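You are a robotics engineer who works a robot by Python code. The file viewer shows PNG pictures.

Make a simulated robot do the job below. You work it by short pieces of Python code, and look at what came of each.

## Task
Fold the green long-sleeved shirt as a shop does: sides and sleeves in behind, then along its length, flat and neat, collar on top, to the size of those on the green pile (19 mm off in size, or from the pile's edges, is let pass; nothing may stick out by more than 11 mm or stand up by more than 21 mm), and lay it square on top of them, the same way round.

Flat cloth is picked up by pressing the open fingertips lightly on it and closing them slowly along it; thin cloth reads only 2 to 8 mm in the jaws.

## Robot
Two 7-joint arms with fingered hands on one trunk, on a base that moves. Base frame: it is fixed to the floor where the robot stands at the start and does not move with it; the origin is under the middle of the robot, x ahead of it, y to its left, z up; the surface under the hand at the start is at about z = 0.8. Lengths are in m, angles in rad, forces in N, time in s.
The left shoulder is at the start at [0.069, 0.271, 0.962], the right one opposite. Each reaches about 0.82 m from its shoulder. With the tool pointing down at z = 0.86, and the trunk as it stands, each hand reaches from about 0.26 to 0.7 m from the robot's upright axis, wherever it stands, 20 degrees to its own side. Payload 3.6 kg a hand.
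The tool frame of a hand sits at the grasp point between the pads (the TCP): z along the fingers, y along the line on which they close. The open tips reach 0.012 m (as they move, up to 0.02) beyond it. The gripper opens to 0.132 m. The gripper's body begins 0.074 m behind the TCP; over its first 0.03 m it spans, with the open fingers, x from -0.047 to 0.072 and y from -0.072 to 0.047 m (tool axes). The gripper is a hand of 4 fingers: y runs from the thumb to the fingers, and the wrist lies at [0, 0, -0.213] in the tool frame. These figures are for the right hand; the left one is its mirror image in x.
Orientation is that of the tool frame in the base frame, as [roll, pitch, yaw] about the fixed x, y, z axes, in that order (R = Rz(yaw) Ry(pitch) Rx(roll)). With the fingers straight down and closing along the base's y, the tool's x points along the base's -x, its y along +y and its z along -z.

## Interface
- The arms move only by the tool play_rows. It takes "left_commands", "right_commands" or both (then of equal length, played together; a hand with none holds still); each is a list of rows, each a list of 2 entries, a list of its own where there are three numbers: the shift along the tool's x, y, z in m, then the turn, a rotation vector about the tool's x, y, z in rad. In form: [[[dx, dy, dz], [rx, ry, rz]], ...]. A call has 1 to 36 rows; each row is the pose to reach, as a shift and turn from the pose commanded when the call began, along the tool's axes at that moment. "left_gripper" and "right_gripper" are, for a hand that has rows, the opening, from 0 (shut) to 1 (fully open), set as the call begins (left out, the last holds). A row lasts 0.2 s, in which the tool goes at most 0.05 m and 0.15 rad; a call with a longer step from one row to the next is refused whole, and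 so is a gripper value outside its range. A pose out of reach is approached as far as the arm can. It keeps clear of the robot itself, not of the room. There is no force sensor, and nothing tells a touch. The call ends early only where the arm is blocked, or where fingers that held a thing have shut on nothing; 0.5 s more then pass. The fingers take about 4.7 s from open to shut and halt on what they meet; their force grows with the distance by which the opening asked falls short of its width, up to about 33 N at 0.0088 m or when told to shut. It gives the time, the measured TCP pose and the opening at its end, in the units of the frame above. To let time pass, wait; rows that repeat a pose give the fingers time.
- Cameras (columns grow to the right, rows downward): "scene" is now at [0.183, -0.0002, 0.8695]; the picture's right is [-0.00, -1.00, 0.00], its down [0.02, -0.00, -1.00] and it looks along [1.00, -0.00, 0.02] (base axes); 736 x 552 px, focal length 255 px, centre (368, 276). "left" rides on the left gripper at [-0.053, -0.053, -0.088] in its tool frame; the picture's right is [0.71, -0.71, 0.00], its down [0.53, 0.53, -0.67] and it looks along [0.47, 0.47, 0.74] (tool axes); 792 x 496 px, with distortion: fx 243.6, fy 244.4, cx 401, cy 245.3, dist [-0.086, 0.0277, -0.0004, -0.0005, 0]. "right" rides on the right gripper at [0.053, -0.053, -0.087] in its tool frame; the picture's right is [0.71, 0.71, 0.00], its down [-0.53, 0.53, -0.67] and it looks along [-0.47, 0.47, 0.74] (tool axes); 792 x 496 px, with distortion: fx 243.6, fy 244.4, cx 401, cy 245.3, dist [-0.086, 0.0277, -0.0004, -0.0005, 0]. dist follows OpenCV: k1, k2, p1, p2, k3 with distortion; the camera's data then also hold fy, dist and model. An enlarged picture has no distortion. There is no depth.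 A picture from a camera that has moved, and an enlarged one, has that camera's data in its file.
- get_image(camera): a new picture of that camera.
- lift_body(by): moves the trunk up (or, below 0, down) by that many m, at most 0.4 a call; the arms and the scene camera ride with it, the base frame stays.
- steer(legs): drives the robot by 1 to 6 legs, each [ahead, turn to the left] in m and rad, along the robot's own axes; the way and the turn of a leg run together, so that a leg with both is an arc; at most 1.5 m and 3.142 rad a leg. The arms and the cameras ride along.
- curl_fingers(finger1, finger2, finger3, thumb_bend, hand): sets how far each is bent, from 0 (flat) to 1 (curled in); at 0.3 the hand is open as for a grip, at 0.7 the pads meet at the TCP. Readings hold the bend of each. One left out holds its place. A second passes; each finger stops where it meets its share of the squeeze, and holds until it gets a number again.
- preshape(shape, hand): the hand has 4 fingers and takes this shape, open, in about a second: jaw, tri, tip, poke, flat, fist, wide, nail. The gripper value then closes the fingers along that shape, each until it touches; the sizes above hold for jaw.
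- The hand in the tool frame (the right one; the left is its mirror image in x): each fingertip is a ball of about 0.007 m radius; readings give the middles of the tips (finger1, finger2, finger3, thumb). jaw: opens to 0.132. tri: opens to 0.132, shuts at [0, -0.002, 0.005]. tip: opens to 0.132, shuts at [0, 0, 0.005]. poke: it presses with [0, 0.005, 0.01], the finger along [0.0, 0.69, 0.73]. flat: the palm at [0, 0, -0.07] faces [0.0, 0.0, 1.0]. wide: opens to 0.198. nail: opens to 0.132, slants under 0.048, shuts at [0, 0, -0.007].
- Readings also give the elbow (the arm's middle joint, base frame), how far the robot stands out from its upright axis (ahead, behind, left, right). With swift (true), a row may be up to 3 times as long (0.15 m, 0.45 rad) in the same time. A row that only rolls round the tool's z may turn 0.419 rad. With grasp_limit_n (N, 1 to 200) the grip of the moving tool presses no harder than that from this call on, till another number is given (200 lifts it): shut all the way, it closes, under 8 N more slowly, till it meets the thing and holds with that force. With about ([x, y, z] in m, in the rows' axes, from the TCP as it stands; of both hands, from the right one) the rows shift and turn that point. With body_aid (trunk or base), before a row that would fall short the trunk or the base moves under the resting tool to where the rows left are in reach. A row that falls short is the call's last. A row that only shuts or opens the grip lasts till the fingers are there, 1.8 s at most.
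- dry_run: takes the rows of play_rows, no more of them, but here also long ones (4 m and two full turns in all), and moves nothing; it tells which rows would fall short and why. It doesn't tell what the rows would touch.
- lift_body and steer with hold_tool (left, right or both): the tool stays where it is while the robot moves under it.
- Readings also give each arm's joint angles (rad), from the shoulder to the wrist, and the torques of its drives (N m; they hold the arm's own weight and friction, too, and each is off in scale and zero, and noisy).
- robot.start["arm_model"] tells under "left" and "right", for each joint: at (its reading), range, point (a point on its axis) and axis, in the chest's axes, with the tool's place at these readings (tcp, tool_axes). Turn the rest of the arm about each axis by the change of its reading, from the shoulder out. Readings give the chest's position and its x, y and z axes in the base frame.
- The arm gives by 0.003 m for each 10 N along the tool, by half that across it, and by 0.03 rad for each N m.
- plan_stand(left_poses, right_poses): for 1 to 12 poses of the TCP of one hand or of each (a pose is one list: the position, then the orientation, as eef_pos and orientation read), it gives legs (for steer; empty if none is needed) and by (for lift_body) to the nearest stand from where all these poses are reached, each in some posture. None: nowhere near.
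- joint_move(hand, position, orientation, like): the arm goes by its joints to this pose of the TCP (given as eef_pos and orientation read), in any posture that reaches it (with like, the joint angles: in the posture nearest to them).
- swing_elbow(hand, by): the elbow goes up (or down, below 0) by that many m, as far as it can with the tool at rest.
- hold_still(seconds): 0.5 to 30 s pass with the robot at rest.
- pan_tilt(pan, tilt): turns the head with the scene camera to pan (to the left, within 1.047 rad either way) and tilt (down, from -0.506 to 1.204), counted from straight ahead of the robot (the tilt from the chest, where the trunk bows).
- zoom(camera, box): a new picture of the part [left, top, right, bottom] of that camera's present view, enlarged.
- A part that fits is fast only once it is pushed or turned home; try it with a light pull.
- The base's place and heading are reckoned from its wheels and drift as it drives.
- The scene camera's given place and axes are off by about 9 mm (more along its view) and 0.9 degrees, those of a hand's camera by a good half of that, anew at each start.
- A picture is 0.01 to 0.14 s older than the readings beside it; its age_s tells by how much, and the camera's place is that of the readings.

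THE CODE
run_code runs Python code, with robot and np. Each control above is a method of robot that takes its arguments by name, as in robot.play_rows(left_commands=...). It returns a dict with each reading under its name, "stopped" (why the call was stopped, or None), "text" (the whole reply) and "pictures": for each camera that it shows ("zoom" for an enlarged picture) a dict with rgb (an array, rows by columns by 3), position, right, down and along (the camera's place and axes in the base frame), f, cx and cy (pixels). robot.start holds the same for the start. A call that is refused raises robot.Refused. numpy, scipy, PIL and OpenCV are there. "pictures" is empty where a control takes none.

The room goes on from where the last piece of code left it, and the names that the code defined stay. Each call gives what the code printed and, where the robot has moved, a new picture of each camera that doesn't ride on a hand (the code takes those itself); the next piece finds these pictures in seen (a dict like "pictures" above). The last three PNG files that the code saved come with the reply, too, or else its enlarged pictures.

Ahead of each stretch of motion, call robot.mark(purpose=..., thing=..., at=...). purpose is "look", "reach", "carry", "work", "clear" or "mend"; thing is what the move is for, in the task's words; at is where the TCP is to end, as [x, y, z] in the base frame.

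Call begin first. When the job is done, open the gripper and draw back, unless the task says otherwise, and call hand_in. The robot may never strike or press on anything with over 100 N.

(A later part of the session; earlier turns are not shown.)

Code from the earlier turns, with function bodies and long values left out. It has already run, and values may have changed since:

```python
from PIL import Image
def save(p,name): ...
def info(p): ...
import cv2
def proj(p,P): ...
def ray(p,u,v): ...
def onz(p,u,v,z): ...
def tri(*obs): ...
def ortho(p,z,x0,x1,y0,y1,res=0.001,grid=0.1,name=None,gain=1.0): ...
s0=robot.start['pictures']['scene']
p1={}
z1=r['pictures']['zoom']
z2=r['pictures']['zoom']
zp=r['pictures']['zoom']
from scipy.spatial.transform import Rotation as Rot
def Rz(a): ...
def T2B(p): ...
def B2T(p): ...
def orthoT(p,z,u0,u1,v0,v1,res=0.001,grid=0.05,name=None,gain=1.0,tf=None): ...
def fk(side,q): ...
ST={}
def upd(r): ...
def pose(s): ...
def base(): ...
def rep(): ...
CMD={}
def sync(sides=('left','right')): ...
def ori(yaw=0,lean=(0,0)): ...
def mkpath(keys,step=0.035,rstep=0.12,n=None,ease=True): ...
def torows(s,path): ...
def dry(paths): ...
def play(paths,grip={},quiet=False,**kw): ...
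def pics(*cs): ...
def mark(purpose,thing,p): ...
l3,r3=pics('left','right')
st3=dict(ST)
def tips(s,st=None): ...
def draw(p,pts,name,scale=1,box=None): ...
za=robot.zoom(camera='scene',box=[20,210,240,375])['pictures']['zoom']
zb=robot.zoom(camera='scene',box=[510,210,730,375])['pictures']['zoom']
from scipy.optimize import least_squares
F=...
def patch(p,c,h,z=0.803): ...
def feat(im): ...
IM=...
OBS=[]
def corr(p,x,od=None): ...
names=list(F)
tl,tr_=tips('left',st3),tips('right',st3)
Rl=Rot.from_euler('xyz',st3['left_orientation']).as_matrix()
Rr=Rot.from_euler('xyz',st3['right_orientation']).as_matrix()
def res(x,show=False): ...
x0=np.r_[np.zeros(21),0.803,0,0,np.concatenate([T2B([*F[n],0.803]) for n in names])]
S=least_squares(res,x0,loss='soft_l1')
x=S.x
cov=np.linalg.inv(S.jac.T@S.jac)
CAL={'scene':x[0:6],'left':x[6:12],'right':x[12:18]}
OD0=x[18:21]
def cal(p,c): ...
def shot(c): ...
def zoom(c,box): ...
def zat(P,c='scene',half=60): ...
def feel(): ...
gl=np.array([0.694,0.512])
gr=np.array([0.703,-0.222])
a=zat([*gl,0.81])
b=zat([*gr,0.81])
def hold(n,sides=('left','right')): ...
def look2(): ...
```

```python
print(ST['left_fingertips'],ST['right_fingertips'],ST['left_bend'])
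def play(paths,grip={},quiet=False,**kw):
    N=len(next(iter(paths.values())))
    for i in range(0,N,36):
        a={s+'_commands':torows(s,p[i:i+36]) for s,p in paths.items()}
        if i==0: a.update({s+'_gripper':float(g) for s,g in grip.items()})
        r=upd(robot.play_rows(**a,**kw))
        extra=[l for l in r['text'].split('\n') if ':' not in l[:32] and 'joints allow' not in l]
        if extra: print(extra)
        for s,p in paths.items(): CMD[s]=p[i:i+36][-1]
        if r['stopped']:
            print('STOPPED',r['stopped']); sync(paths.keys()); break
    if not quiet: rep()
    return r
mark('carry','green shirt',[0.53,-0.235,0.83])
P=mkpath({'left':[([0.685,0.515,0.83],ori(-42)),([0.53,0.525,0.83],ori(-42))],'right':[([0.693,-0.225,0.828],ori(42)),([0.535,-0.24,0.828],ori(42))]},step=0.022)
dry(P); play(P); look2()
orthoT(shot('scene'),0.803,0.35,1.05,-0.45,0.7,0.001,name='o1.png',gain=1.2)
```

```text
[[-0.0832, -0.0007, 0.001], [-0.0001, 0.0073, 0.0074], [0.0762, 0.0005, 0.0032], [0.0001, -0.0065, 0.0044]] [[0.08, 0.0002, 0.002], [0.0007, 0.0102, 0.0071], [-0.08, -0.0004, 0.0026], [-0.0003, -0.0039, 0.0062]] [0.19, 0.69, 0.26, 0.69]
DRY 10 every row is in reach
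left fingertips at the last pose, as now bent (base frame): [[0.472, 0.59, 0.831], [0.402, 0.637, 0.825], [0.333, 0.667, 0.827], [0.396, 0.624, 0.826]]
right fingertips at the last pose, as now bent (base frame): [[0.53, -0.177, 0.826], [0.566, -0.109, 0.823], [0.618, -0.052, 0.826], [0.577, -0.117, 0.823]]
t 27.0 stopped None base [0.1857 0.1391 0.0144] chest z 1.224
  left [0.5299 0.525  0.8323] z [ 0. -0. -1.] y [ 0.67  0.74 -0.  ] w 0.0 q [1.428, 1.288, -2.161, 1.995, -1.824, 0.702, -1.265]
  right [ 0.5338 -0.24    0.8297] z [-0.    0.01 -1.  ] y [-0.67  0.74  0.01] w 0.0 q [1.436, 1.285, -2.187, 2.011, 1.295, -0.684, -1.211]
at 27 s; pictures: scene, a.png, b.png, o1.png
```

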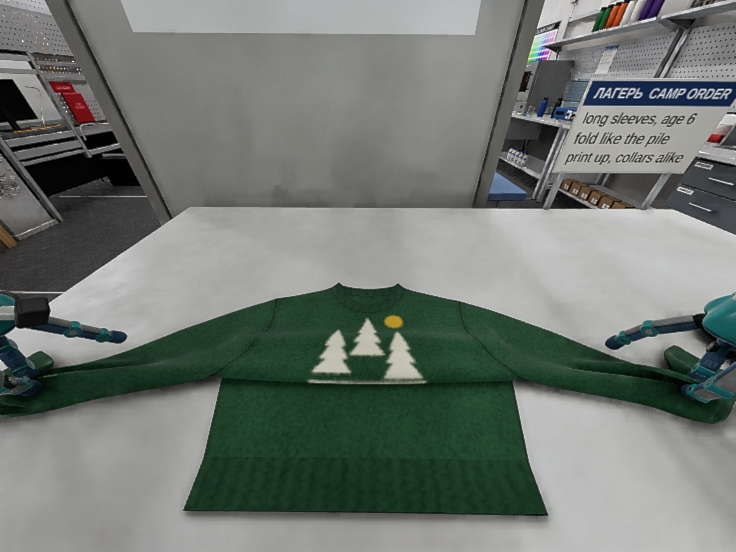

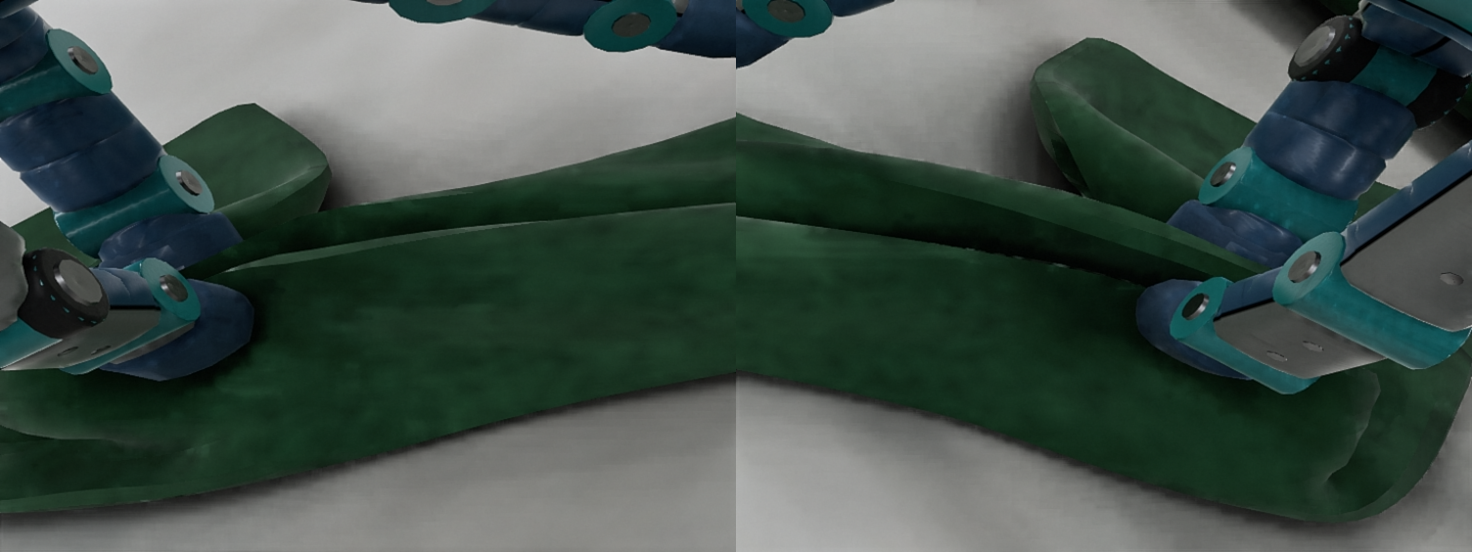

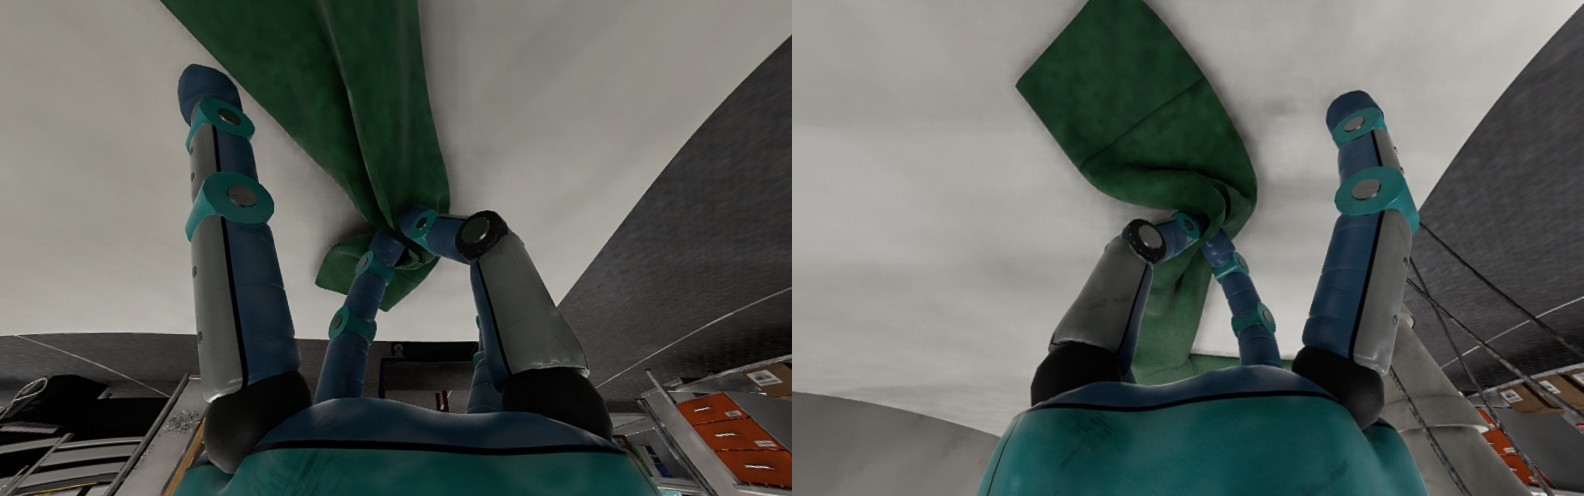

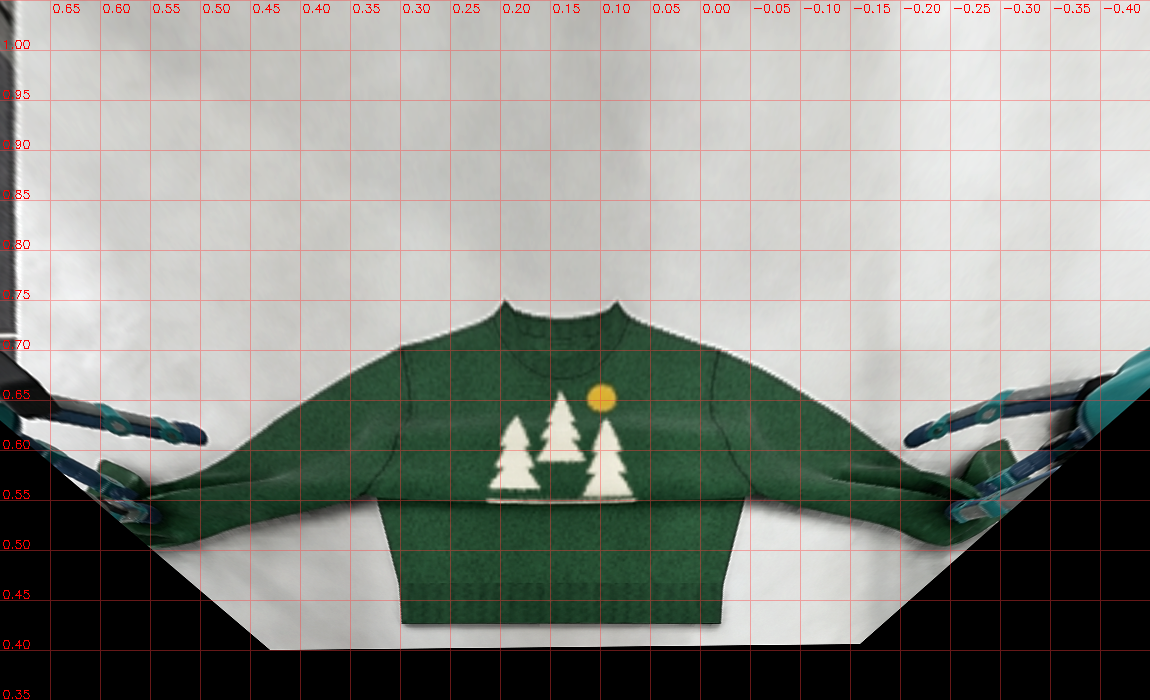

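```python
c0=lambda p,c: corr(p,CAL[c],OD0)
Z1,Z2,ZP,S0,R0p,R1p=c0(z1,'scene'),c0(z2,'right'),c0(zp,'scene'),c0(s0,'scene'),c0(p0right,'right'),c0(p1['right'],'right')
for nm,ob in dict(collarFar=[(Z1,441,146),(Z2,105,27)],hemFar=[(Z1,385,116),(Z2,124,138)],foldFar=[(Z1,96,138),(Z2,525,377),(R0p,163,146)],foldNear=[(Z1,302,293),(Z2,593,28),(S0,557,287)],hemNear=[(Z1,667,285),(S0,675,294.5)],hemNear2=[(Z1,624,322),(S0,669.5,312.5)],hemNear3=[(Z1,598,378),(S0,675.5,332)],shNear=[(Z1,617,265),(S0,654,290)]).items():
    X,e=tri(*ob); print(nm,B2T(X),e)
Image.fromarray(np.hstack([orthoT(p,0.872,0.42,0.72,-0.64,-0.34,0.0006,gain=1.4) for p in (Z1,R1p,R0p)])).save('a.png')
```

```text
collarFar [ 0.6081 -0.5865  0.8603] [0.0011, 0.0011]
hemFar [ 0.6525 -0.5815  0.8623] [0.0031, 0.0031]
foldFar [ 0.6472 -0.3703  0.8688] [0.002, 0.0016, 0.0005]
foldNear [ 0.4682 -0.3717  0.8695] [0.0025, 0.003, 0.0017]
hemNear [ 0.4544 -0.5745  0.8568] [0.0008, 0.0008]
hemNear2 [ 0.4619 -0.5765  0.8291] [0.001, 0.001]
hemNear3 [ 0.4512 -0.5665  0.8021] [0.0008, 0.0008]
shNear [ 0.467  -0.5544  0.8633] [0.0008, 0.0008]
at 27 s; pictures: a.png
```

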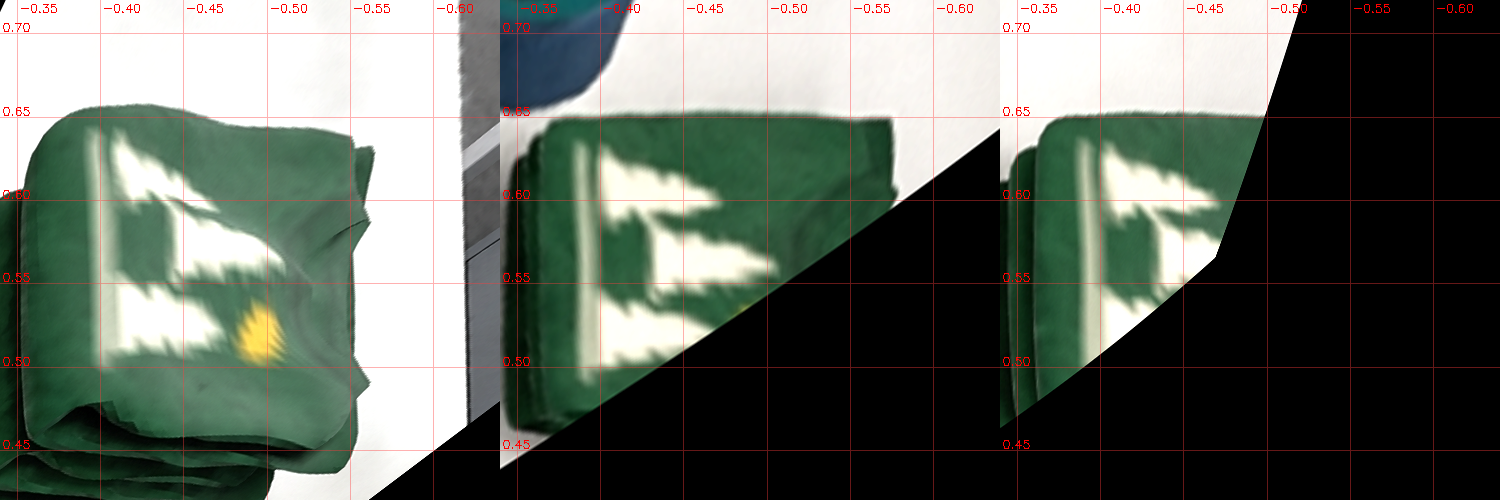

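```python
vc=0.139
gl=np.array([0.697,vc+0.105]); gr=np.array([0.697,vc-0.105])
mark('clear','sleeves of the green shirt',[0.55,-0.22,0.87])
play(hold(1),grip={'left':0.28,'right':0.28},quiet=True); print(ST['left_grip_width'],ST['right_grip_width'])
mark('reach','shoulders of the green shirt',[*gr,0.81])
P=mkpath({'left':[([0.545,0.51,0.875],ori(-38)),([0.68,vc+0.15,0.875],ori(-5)),([*gl,0.828],ori(0))],'right':[([0.55,-0.225,0.875],ori(38)),([0.68,vc-0.15,0.875],ori(5)),([*gr,0.828],ori(0))]},step=0.04)
dry(P); play(P); feel()
def marks(im,pts,u1,v1,res,col=(255,255,0)):
    for P in pts: cv2.circle(im,(int((v1-P[1])/res),int((u1-P[0])/res)),int(0.007/res),col,1)
    return im
def top(c,z,u0,u1,v0,v1,res=0.0007,gain=1.3,tp=True,grid=0.05):
    p=shot(c) if isinstance(c,str) else c
    im=orthoT(p,z,u0,u1,v0,v1,res,gain=gain,grid=grid)
    if tp:
        for s in('left','right'): marks(im,[B2T(t) for t in tips(s)[[1,3]]],u1,v1,res)
    return im
def show(name,*ims): Image.fromarray(np.hstack([i['rgb'] if isinstance(i,dict) else i for i in ims])).save(name)
show('a.png',top('scene',0.803,0.55,0.8,-0.1,0.38,0.0005))
show('b.png',top('left',0.803,0.6,0.8,0.12,0.38,0.0004),top('right',0.803,0.6,0.8,-0.1,0.16,0.0004))
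```

```text
0.0363 0.037
DRY 11 every row is in reach
left fingertips at the last pose, as now bent (base frame): [[0.714, 0.415, 0.836], [0.619, 0.418, 0.825], [0.533, 0.373, 0.837], [0.63, 0.37, 0.825]]
right fingertips at the last pose, as now bent (base frame): [[0.577, 0.167, 0.838], [0.665, 0.214, 0.824], [0.76, 0.209, 0.834], [0.676, 0.164, 0.824]]
t 32.6 stopped None base [0.1858 0.1391 0.0144] chest z 1.2235
  left [0.6967 0.2448 0.8303] z [ 0. -0. -1.] y [ 0.  1. -0.] w 0.0363 q [1.457, 0.394, -1.852, 1.155, -1.403, 0.995, -0.576]
  right [0.6958 0.0339 0.8299] z [-0.  0. -1.] y [-0.  1.  0.] w 0.037 q [1.464, 0.424, -1.868, 1.194, 1.744, -0.979, -0.545]
  left cmd [0.697 0.244 0.828] err [-0.3  0.8  2.3] tips [[25.4, 5.0], [-25.3, 4.7]] w 0.0363 tq [15.32, 4.81, 4.73, -0.74]
  right cmd [0.697 0.034 0.828] err [-1.2 -0.1  1.9] tips [[26.6, 4.7], [-24.0, 4.2]] w 0.037 tq [20.03, 4.45, 3.51, -0.92]
at 33 s; pictures: scene, a.png, b.png
```

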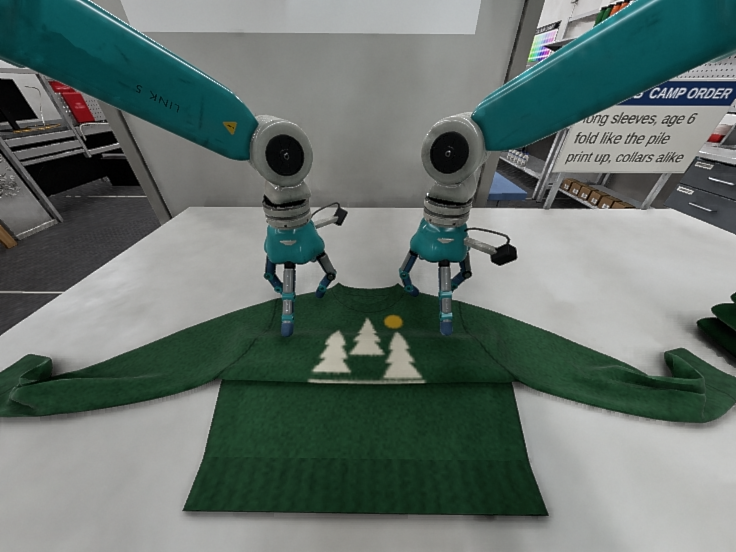

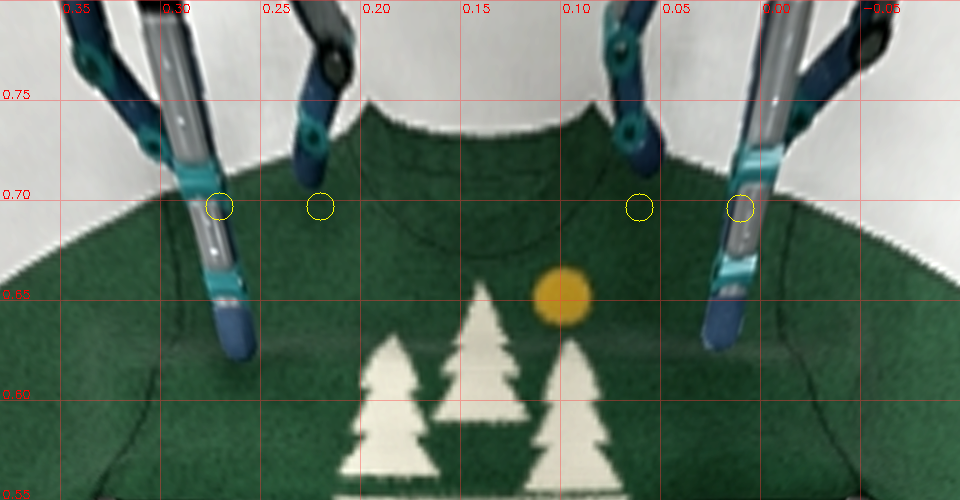

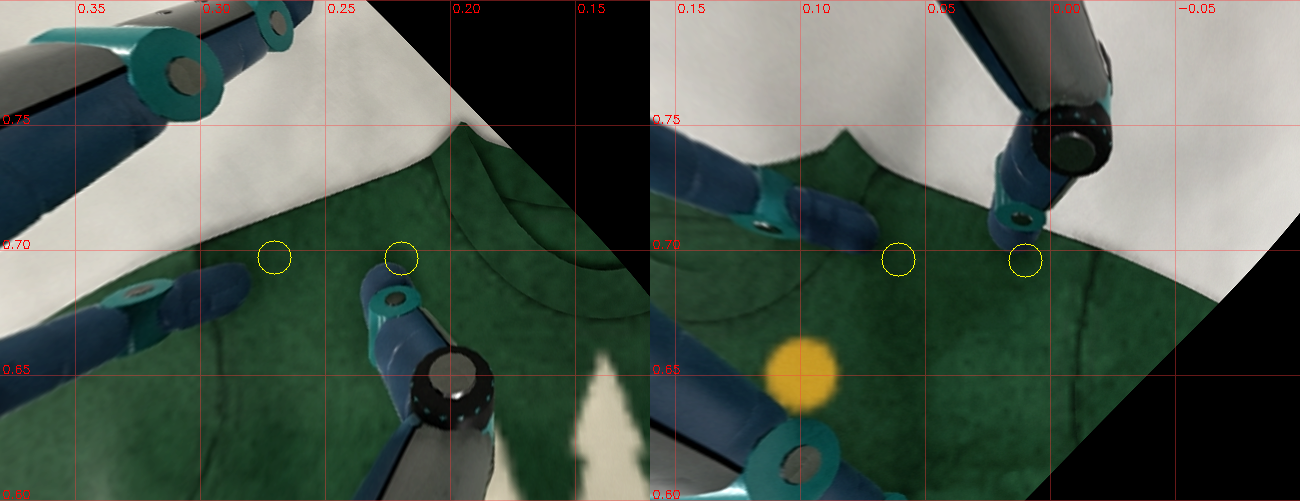

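```python
ZL,ZR=0.811,0.809
play(mkpath({'left':[([0.702,vc+0.102,ZL],ori(0))],'right':[([0.703,vc-0.102,ZR],ori(0))]},n=3),quiet=True); feel()
P=mkpath({'left':[([0.702,vc+0.090,ZL],ori(0))],'right':[([0.703,vc-0.090,ZR],ori(0))]},n=7,ease=False)
for s in P: P[s]+= [P[s][-1]]*2
play(P,grip={'left':0,'right':0},quiet=True); feel(); look2()
```

```text
left cmd [0.702 0.241 0.811] err [0.3 0.3 5.3] tips [[25.4, 5.0], [-23.1, 4.7]] w 0.0366 tq [12.72, 3.4, 3.32, -0.47]
  right cmd [0.703 0.037 0.809] err [-1.3 -0.5  3. ] tips [[24.7, 4.8], [-24.0, 4.2]] w 0.0373 tq [18.05, 3.85, 2.45, -1.06]
  left cmd [0.702 0.229 0.811] err [ 0.9 -0.6  5. ] tips [[7.1, 5.6], [-5.9, 5.4]] w 0.002 tq [12.23, 3.59, 2.94, -1.04]
  right cmd [0.703 0.049 0.809] err [-0.9 -0.   4.8] tips [[10.0, 7.1], [-3.5, 7.0]] w 0.0 tq [15.91, 3.06, 1.92, -1.06]
at 37 s; pictures: scene, a.png, b.png
```

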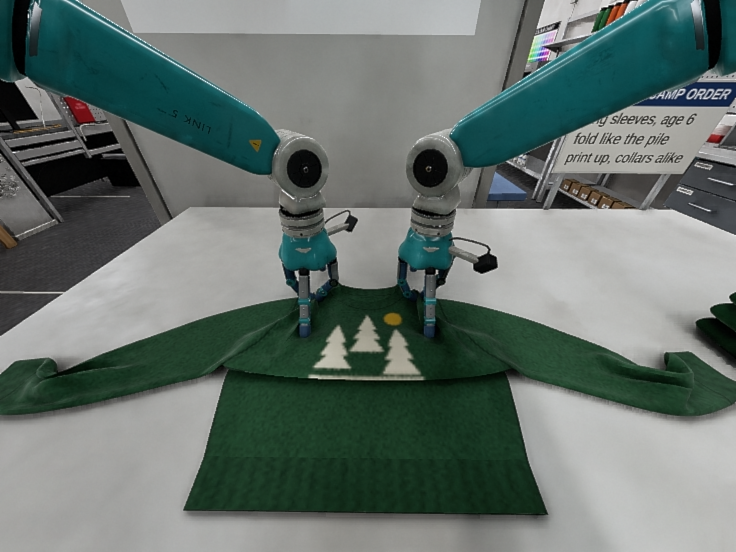

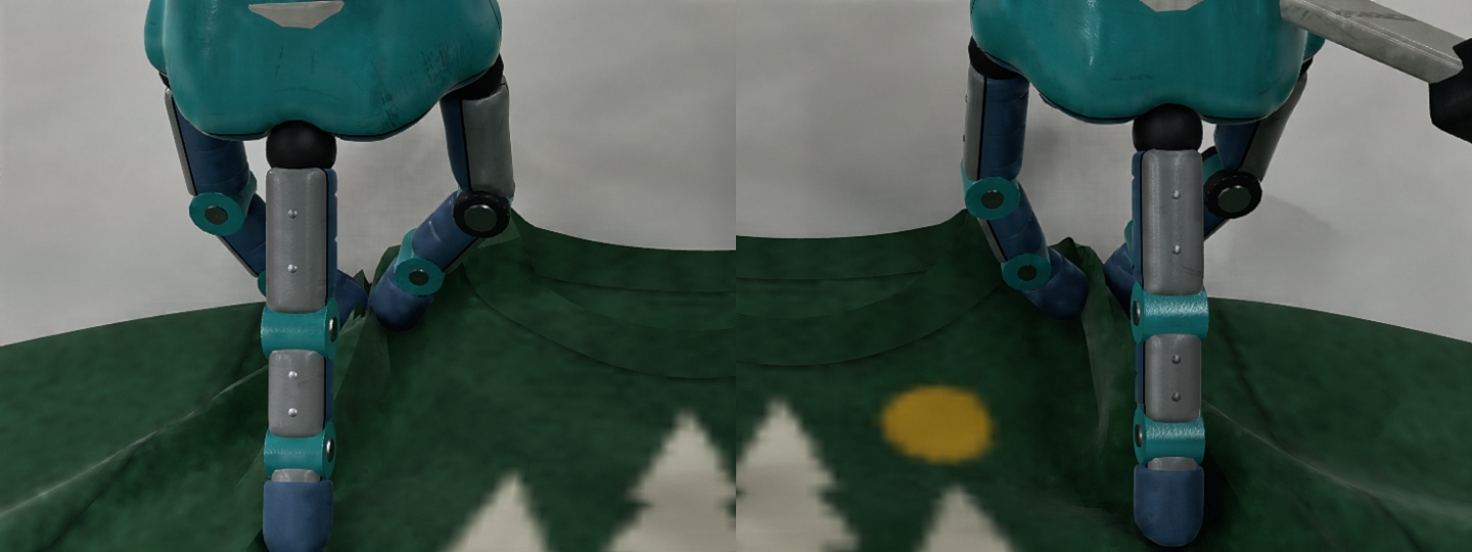

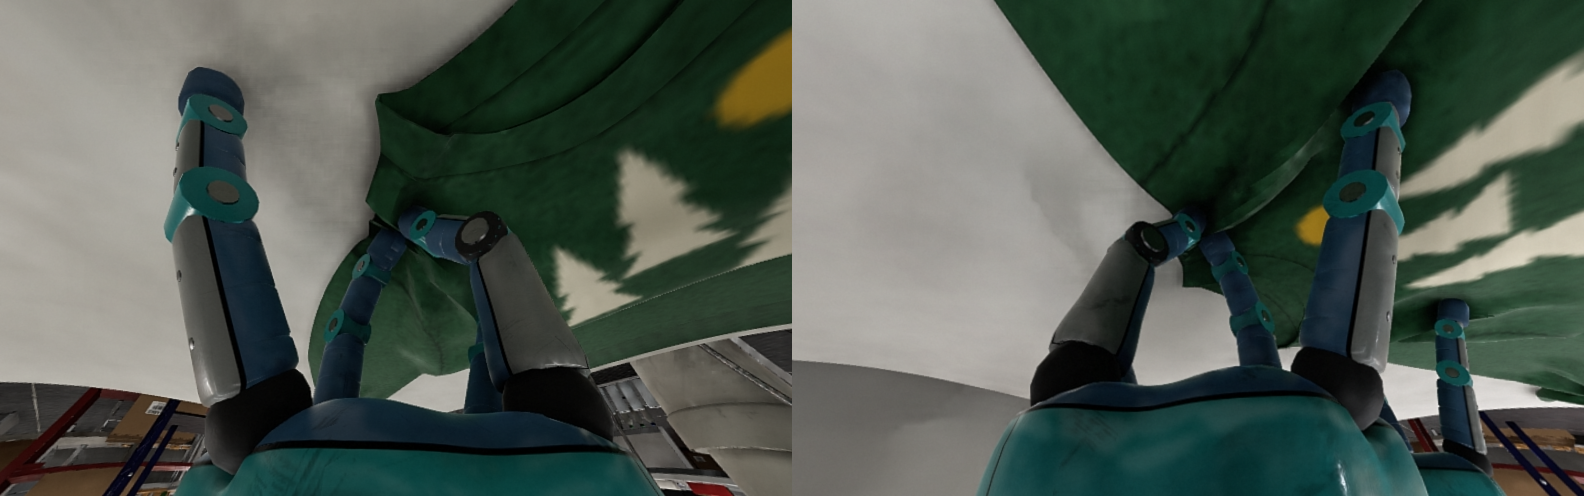

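```python
mark('work','green shirt',[0.80,vc-0.09,1.34])
def both(u,z,lean,h=0.09): return ([u,vc+h,z],ori(0,(lean,0))),([u,vc-h,z],ori(0,(lean,0)))
ks=[both(0.708,0.87,8),both(0.77,1.12,50)]
P=mkpath({'left':[k[0] for k in ks],'right':[k[1] for k in ks]},step=0.03)
dry(P); play(P); show('b.png',shot('left'),shot('right'))
```

```text
DRY 13 every row is in reach
left fingertips at the last pose, as now bent (base frame): [[0.75, 0.407, 1.183], [0.701, 0.403, 1.119], [0.649, 0.384, 1.058], [0.704, 0.39, 1.119]]
right fingertips at the last pose, as now bent (base frame): [[0.686, 0.208, 1.057], [0.742, 0.231, 1.117], [0.79, 0.231, 1.18], [0.745, 0.218, 1.117]]
t 40.5 stopped None base [0.1857 0.1391 0.0144] chest z 1.2241
  left [0.769  0.2295 1.1217] z [ 0.77  0.   -0.64] y [-0.  1.  0.] w 0.0023 q [2.054, 0.663, -1.948, 1.796, -2.131, 0.993, 0.279]
  right [0.7689 0.0486 1.1213] z [ 0.76  0.   -0.64] y [-0.  1.  0.] w 0.0 q [2.058, 0.689, -1.958, 1.822, 1.011, -1.002, 0.298]
at 41 s; pictures: scene, b.png
```

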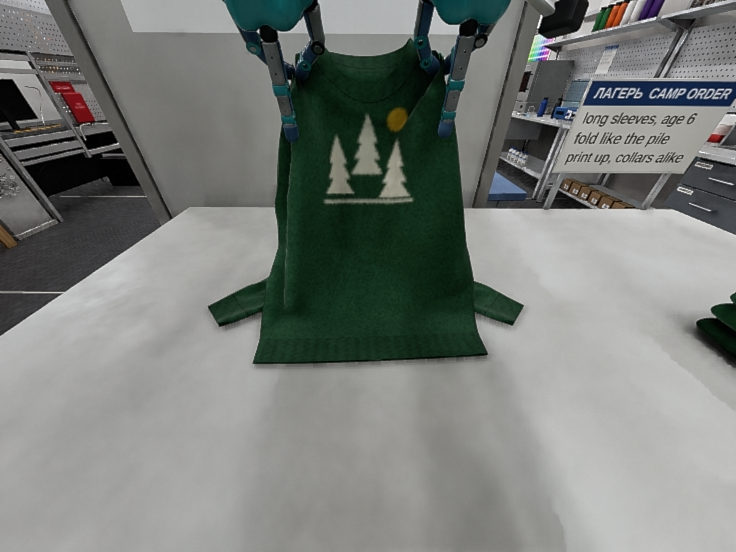

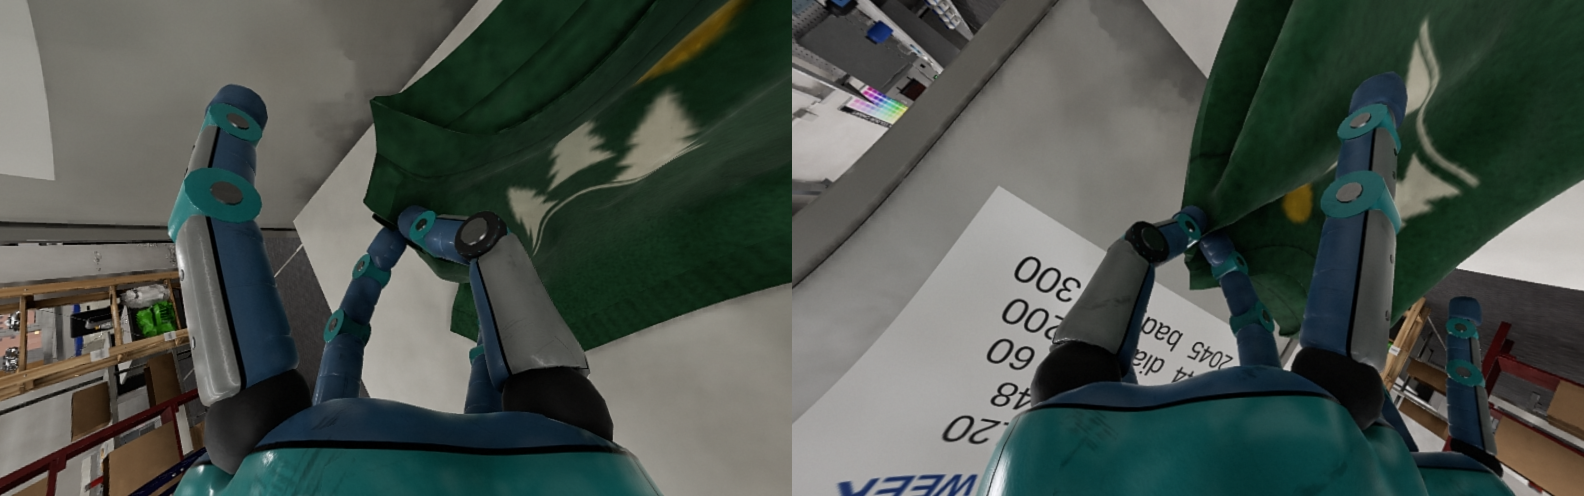

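```python
mark('work','green shirt',[0.88,vc-0.09,1.31])
ks=[both(0.83,1.25,72),both(0.88,1.31,80)]
P=mkpath({'left':[k[0] for k in ks],'right':[k[1] for k in ks]},step=0.025)
dry(P); play(P); 
z=zoom('scene',[230,0,510,290]); show('a.png',z); show('b.png',shot('left'),shot('right'))
```

```text
DRY 11 every row is in reach
left fingertips at the last pose, as now bent (base frame): [[0.822, 0.424, 1.385], [0.809, 0.428, 1.311], [0.793, 0.417, 1.23], [0.812, 0.415, 1.311]]
right fingertips at the last pose, as now bent (base frame): [[0.833, 0.241, 1.228], [0.85, 0.255, 1.31], [0.862, 0.248, 1.389], [0.853, 0.243, 1.31]]
t 43.2 stopped None base [0.1857 0.1391 0.0144] chest z 1.2241
  left [0.8794 0.2288 1.3117] z [ 0.98 -0.   -0.17] y [0. 1. 0.] w 0.002 q [2.145, 0.639, -1.937, 1.449, -2.45, 0.925, 0.276]
  right [0.8793 0.0484 1.3111] z [ 0.99  0.   -0.17] y [-0.  1.  0.] w 0.0 q [2.15, 0.668, -1.948, 1.485, 0.682, -0.948, 0.295]
at 43 s; pictures: scene, a.png, b.png
```

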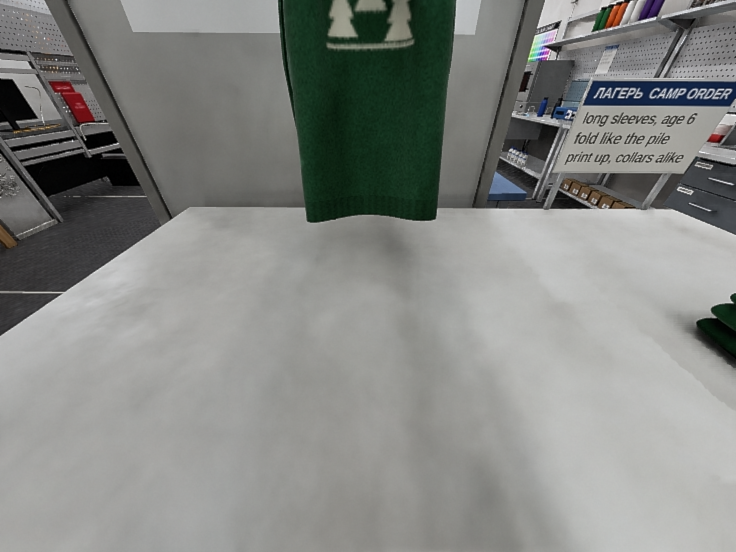

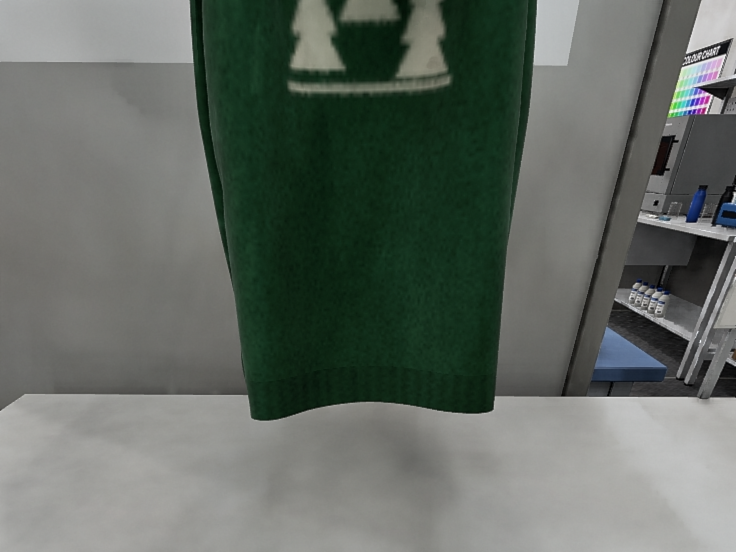

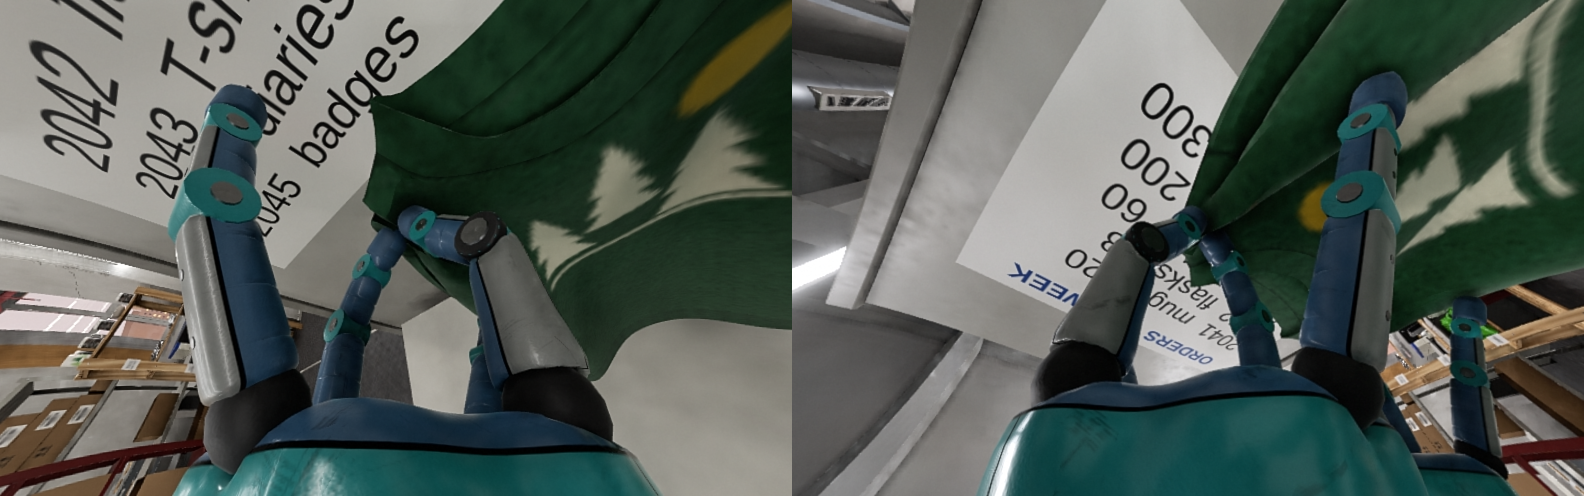

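```python
mark('work','green shirt',[0.46,vc-0.09,0.895])
ks=[both(0.872,1.255,80),both(0.82,1.19,80),both(0.725,1.10,80)]
P=mkpath({'left':[k[0] for k in ks],'right':[k[1] for k in ks]},step=0.022)
dry(P); play(P); show('b.png',shot('left'),shot('right'))
```

```text
DRY 14 every row is in reach
left fingertips at the last pose, as now bent (base frame): [[0.671, 0.389, 1.175], [0.658, 0.393, 1.101], [0.642, 0.382, 1.02], [0.661, 0.381, 1.101]]
right fingertips at the last pose, as now bent (base frame): [[0.682, 0.206, 1.019], [0.699, 0.221, 1.1], [0.711, 0.213, 1.179], [0.702, 0.208, 1.1]]
t 46.8 stopped None base [0.1857 0.1391 0.0144] chest z 1.2229
  left [0.7235 0.2288 1.1009] z [ 0.99 -0.   -0.17] y [0. 1. 0.] w 0.002 q [1.883, 0.536, -2.033, 2.072, -2.861, 1.595, 0.789]
  right [0.7237 0.0486 1.1015] z [ 0.98 -0.   -0.17] y [ 0.  1. -0.] w 0.0 q [1.902, 0.541, -2.056, 2.091, 0.311, -1.613, 0.819]
at 47 s; pictures: scene, b.png
```

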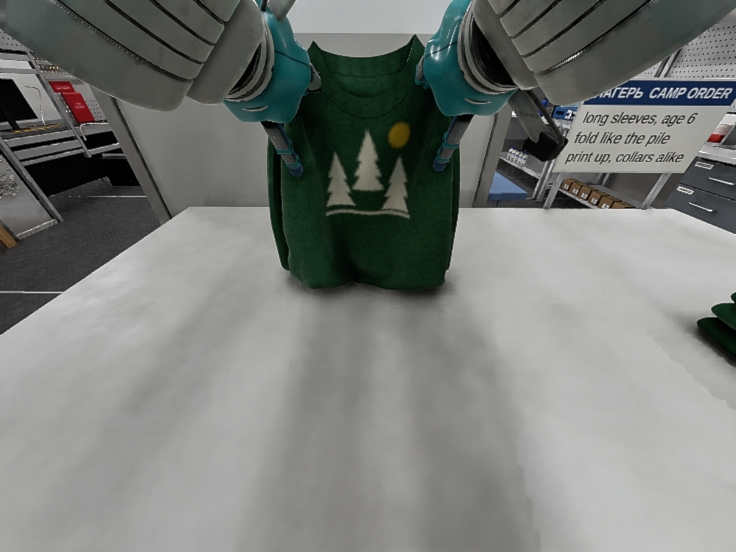

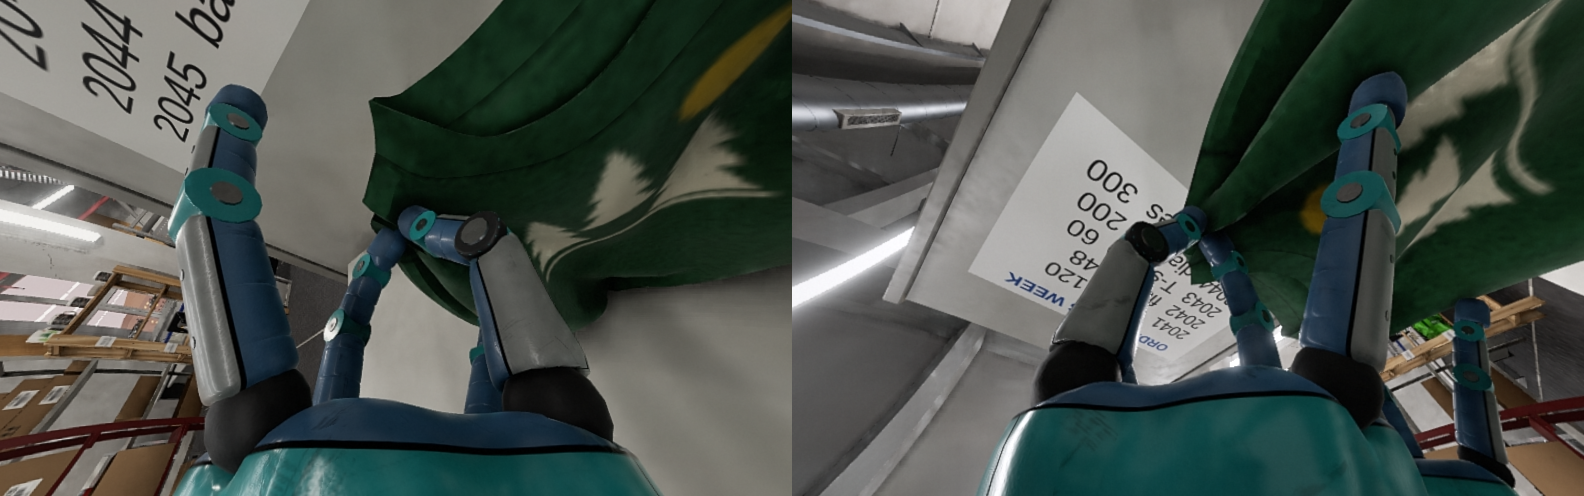

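```python
r=upd(robot.steer(legs=[[-0.21,0.0]],hold_tool='both')); print([l for l in r['text'].split('\n') if ':' not in l[:32]]); sync(); rep()
ks=[both(0.58,0.975,80),both(0.47,0.905,78)]
P=mkpath({'left':[k[0] for k in ks],'right':[k[1] for k in ks]},step=0.022)
dry(P)
```

```text
[]
t 52.6 stopped None base [-0.0144  0.1327  0.0174] chest z 1.2249
  left [0.7274 0.2313 1.1008] z [ 0.99 -0.   -0.17] y [ 0.  1. -0.] w 0.002 q [1.759, 0.37, -2.084, 1.133, -2.843, 0.871, 0.642]
  right [0.7282 0.0515 1.1011] z [ 0.98  0.   -0.17] y [-0.  1.  0.] w 0.0 q [1.749, 0.389, -2.056, 1.155, 0.304, -0.906, 0.62]
DRY 17 every row is in reach
left fingertips at the last pose, as now bent (base frame): [[0.426, 0.333, 0.978], [0.41, 0.336, 0.905], [0.391, 0.325, 0.824], [0.413, 0.323, 0.905]]
right fingertips at the last pose, as now bent (base frame): [[0.432, 0.15, 0.822], [0.452, 0.165, 0.903], [0.467, 0.158, 0.982], [0.455, 0.152, 0.903]]
at 53 s; pictures: scene
```

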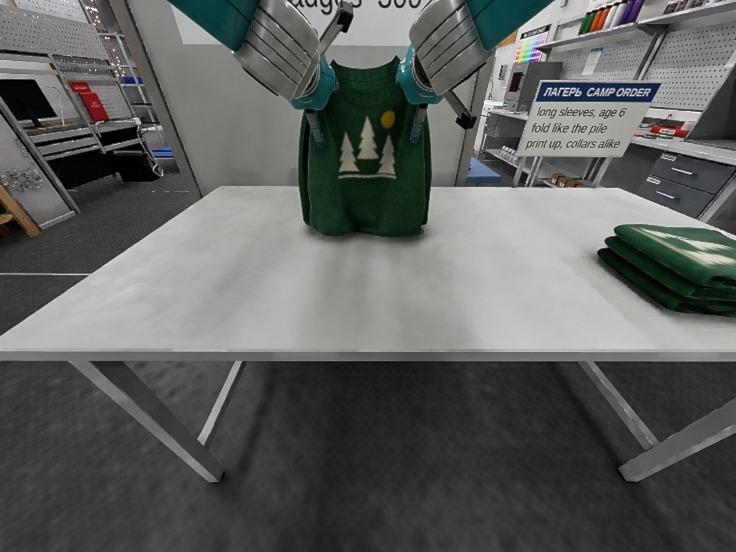

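```python
play(P); show('b.png',shot('left'),shot('right'))
z=zoom('scene',[260,170,480,335]); show('a.png',z)
show('c.png',top('scene',0.805,0.35,1.0,-0.1,0.38,0.0008))
```

```text
t 57.3 stopped None base [-0.0143  0.1328  0.0174] chest z 1.225
  left [0.4701 0.2281 0.9056] z [ 0.98  0.   -0.21] y [-0.  1. -0.] w 0.002 q [1.634, 0.073, -2.426, 1.787, -2.864, 1.691, 1.232]
  right [0.4701 0.0489 0.9043] z [ 0.98  0.   -0.21] y [-0.  1. -0.] w 0.0 q [1.428, 0.267, -2.199, 1.801, 0.035, -1.761, 0.932]
at 58 s; pictures: scene, b.png, a.png, c.png
```

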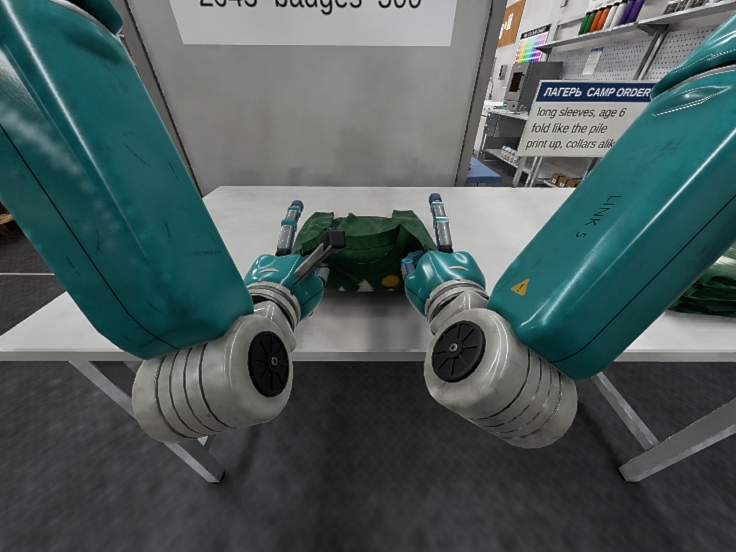

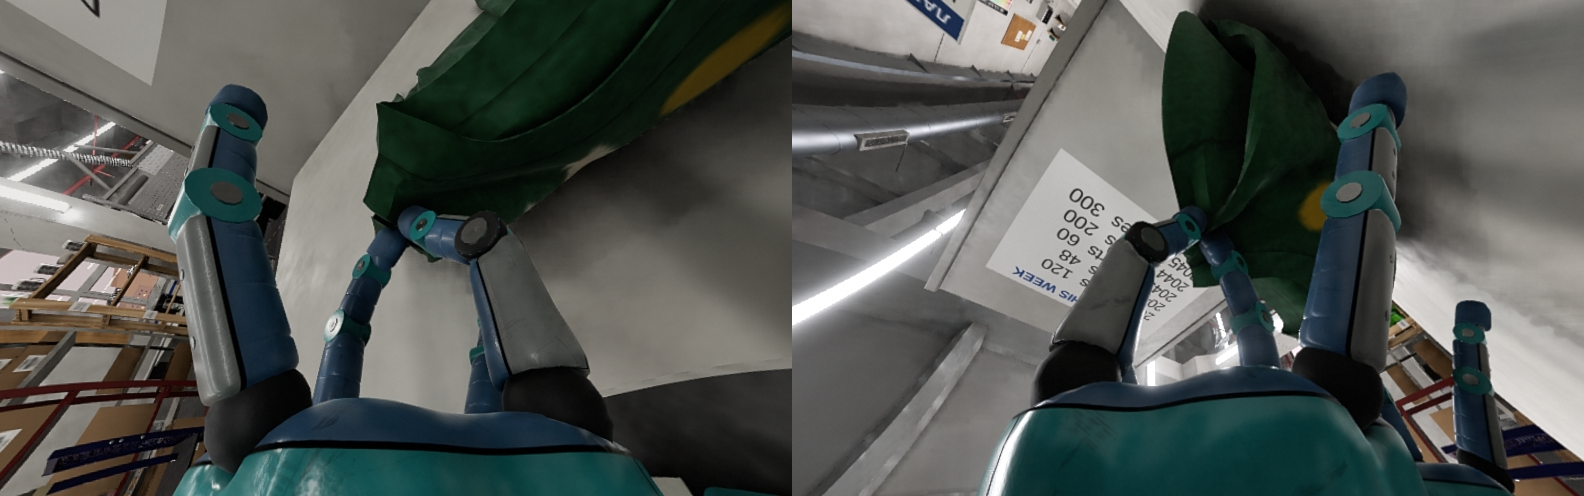

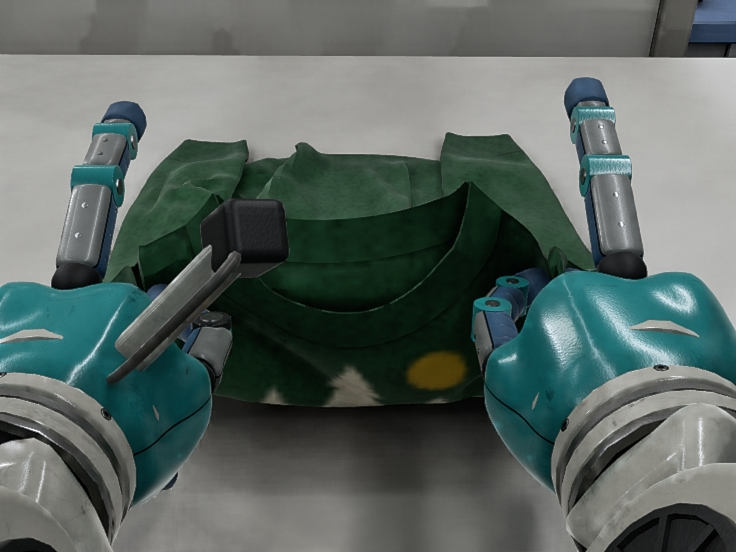

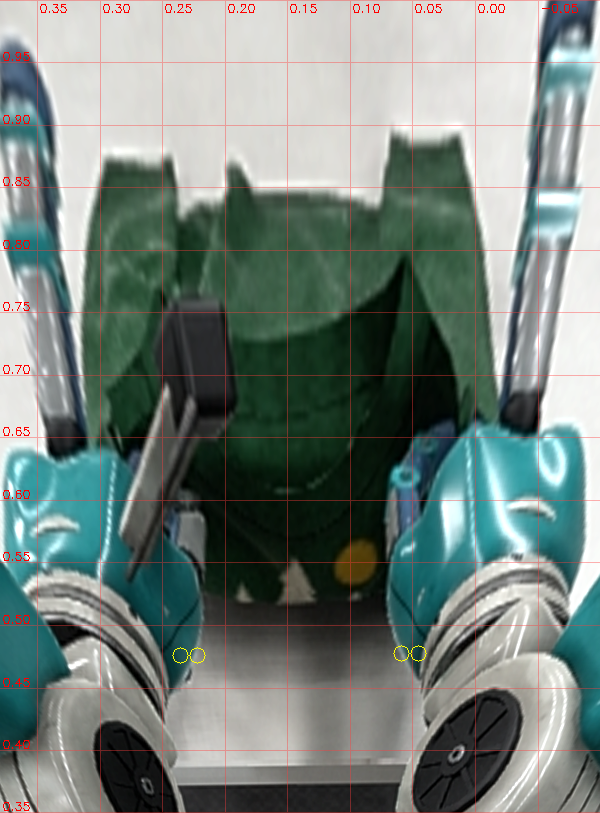

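```python
k=both(0.447,0.907,80)
play(mkpath({'left':[k[0]],'right':[k[1]]},n=3),quiet=True)
mark('clear','green shirt',[0.40,vc-0.2,0.98])
k=both(0.425,0.909,80)
play(mkpath({'left':[k[0]],'right':[k[1]]},n=5,ease=False),grip={'left':0.25,'right':0.25})
show('b.png',shot('left'),shot('right'))
z=zoom('scene',[240,190,500,385]); show('a.png',z)
```

```text
t 60.4 stopped None base [-0.0143  0.1327  0.0174] chest z 1.2252
  left [0.4253 0.2291 0.9103] z [ 0.98  0.   -0.18] y [-0.  1. -0.] w 0.034 q [1.663, -0.035, -2.473, 1.892, -2.765, 1.836, 1.358]
  right [0.4252 0.0488 0.9088] z [ 0.98  0.   -0.17] y [-0.  1. -0.] w 0.034 q [1.389, 0.229, -2.211, 1.902, 0.007, -1.941, 0.937]
at 60 s; pictures: scene, b.png, a.png
```

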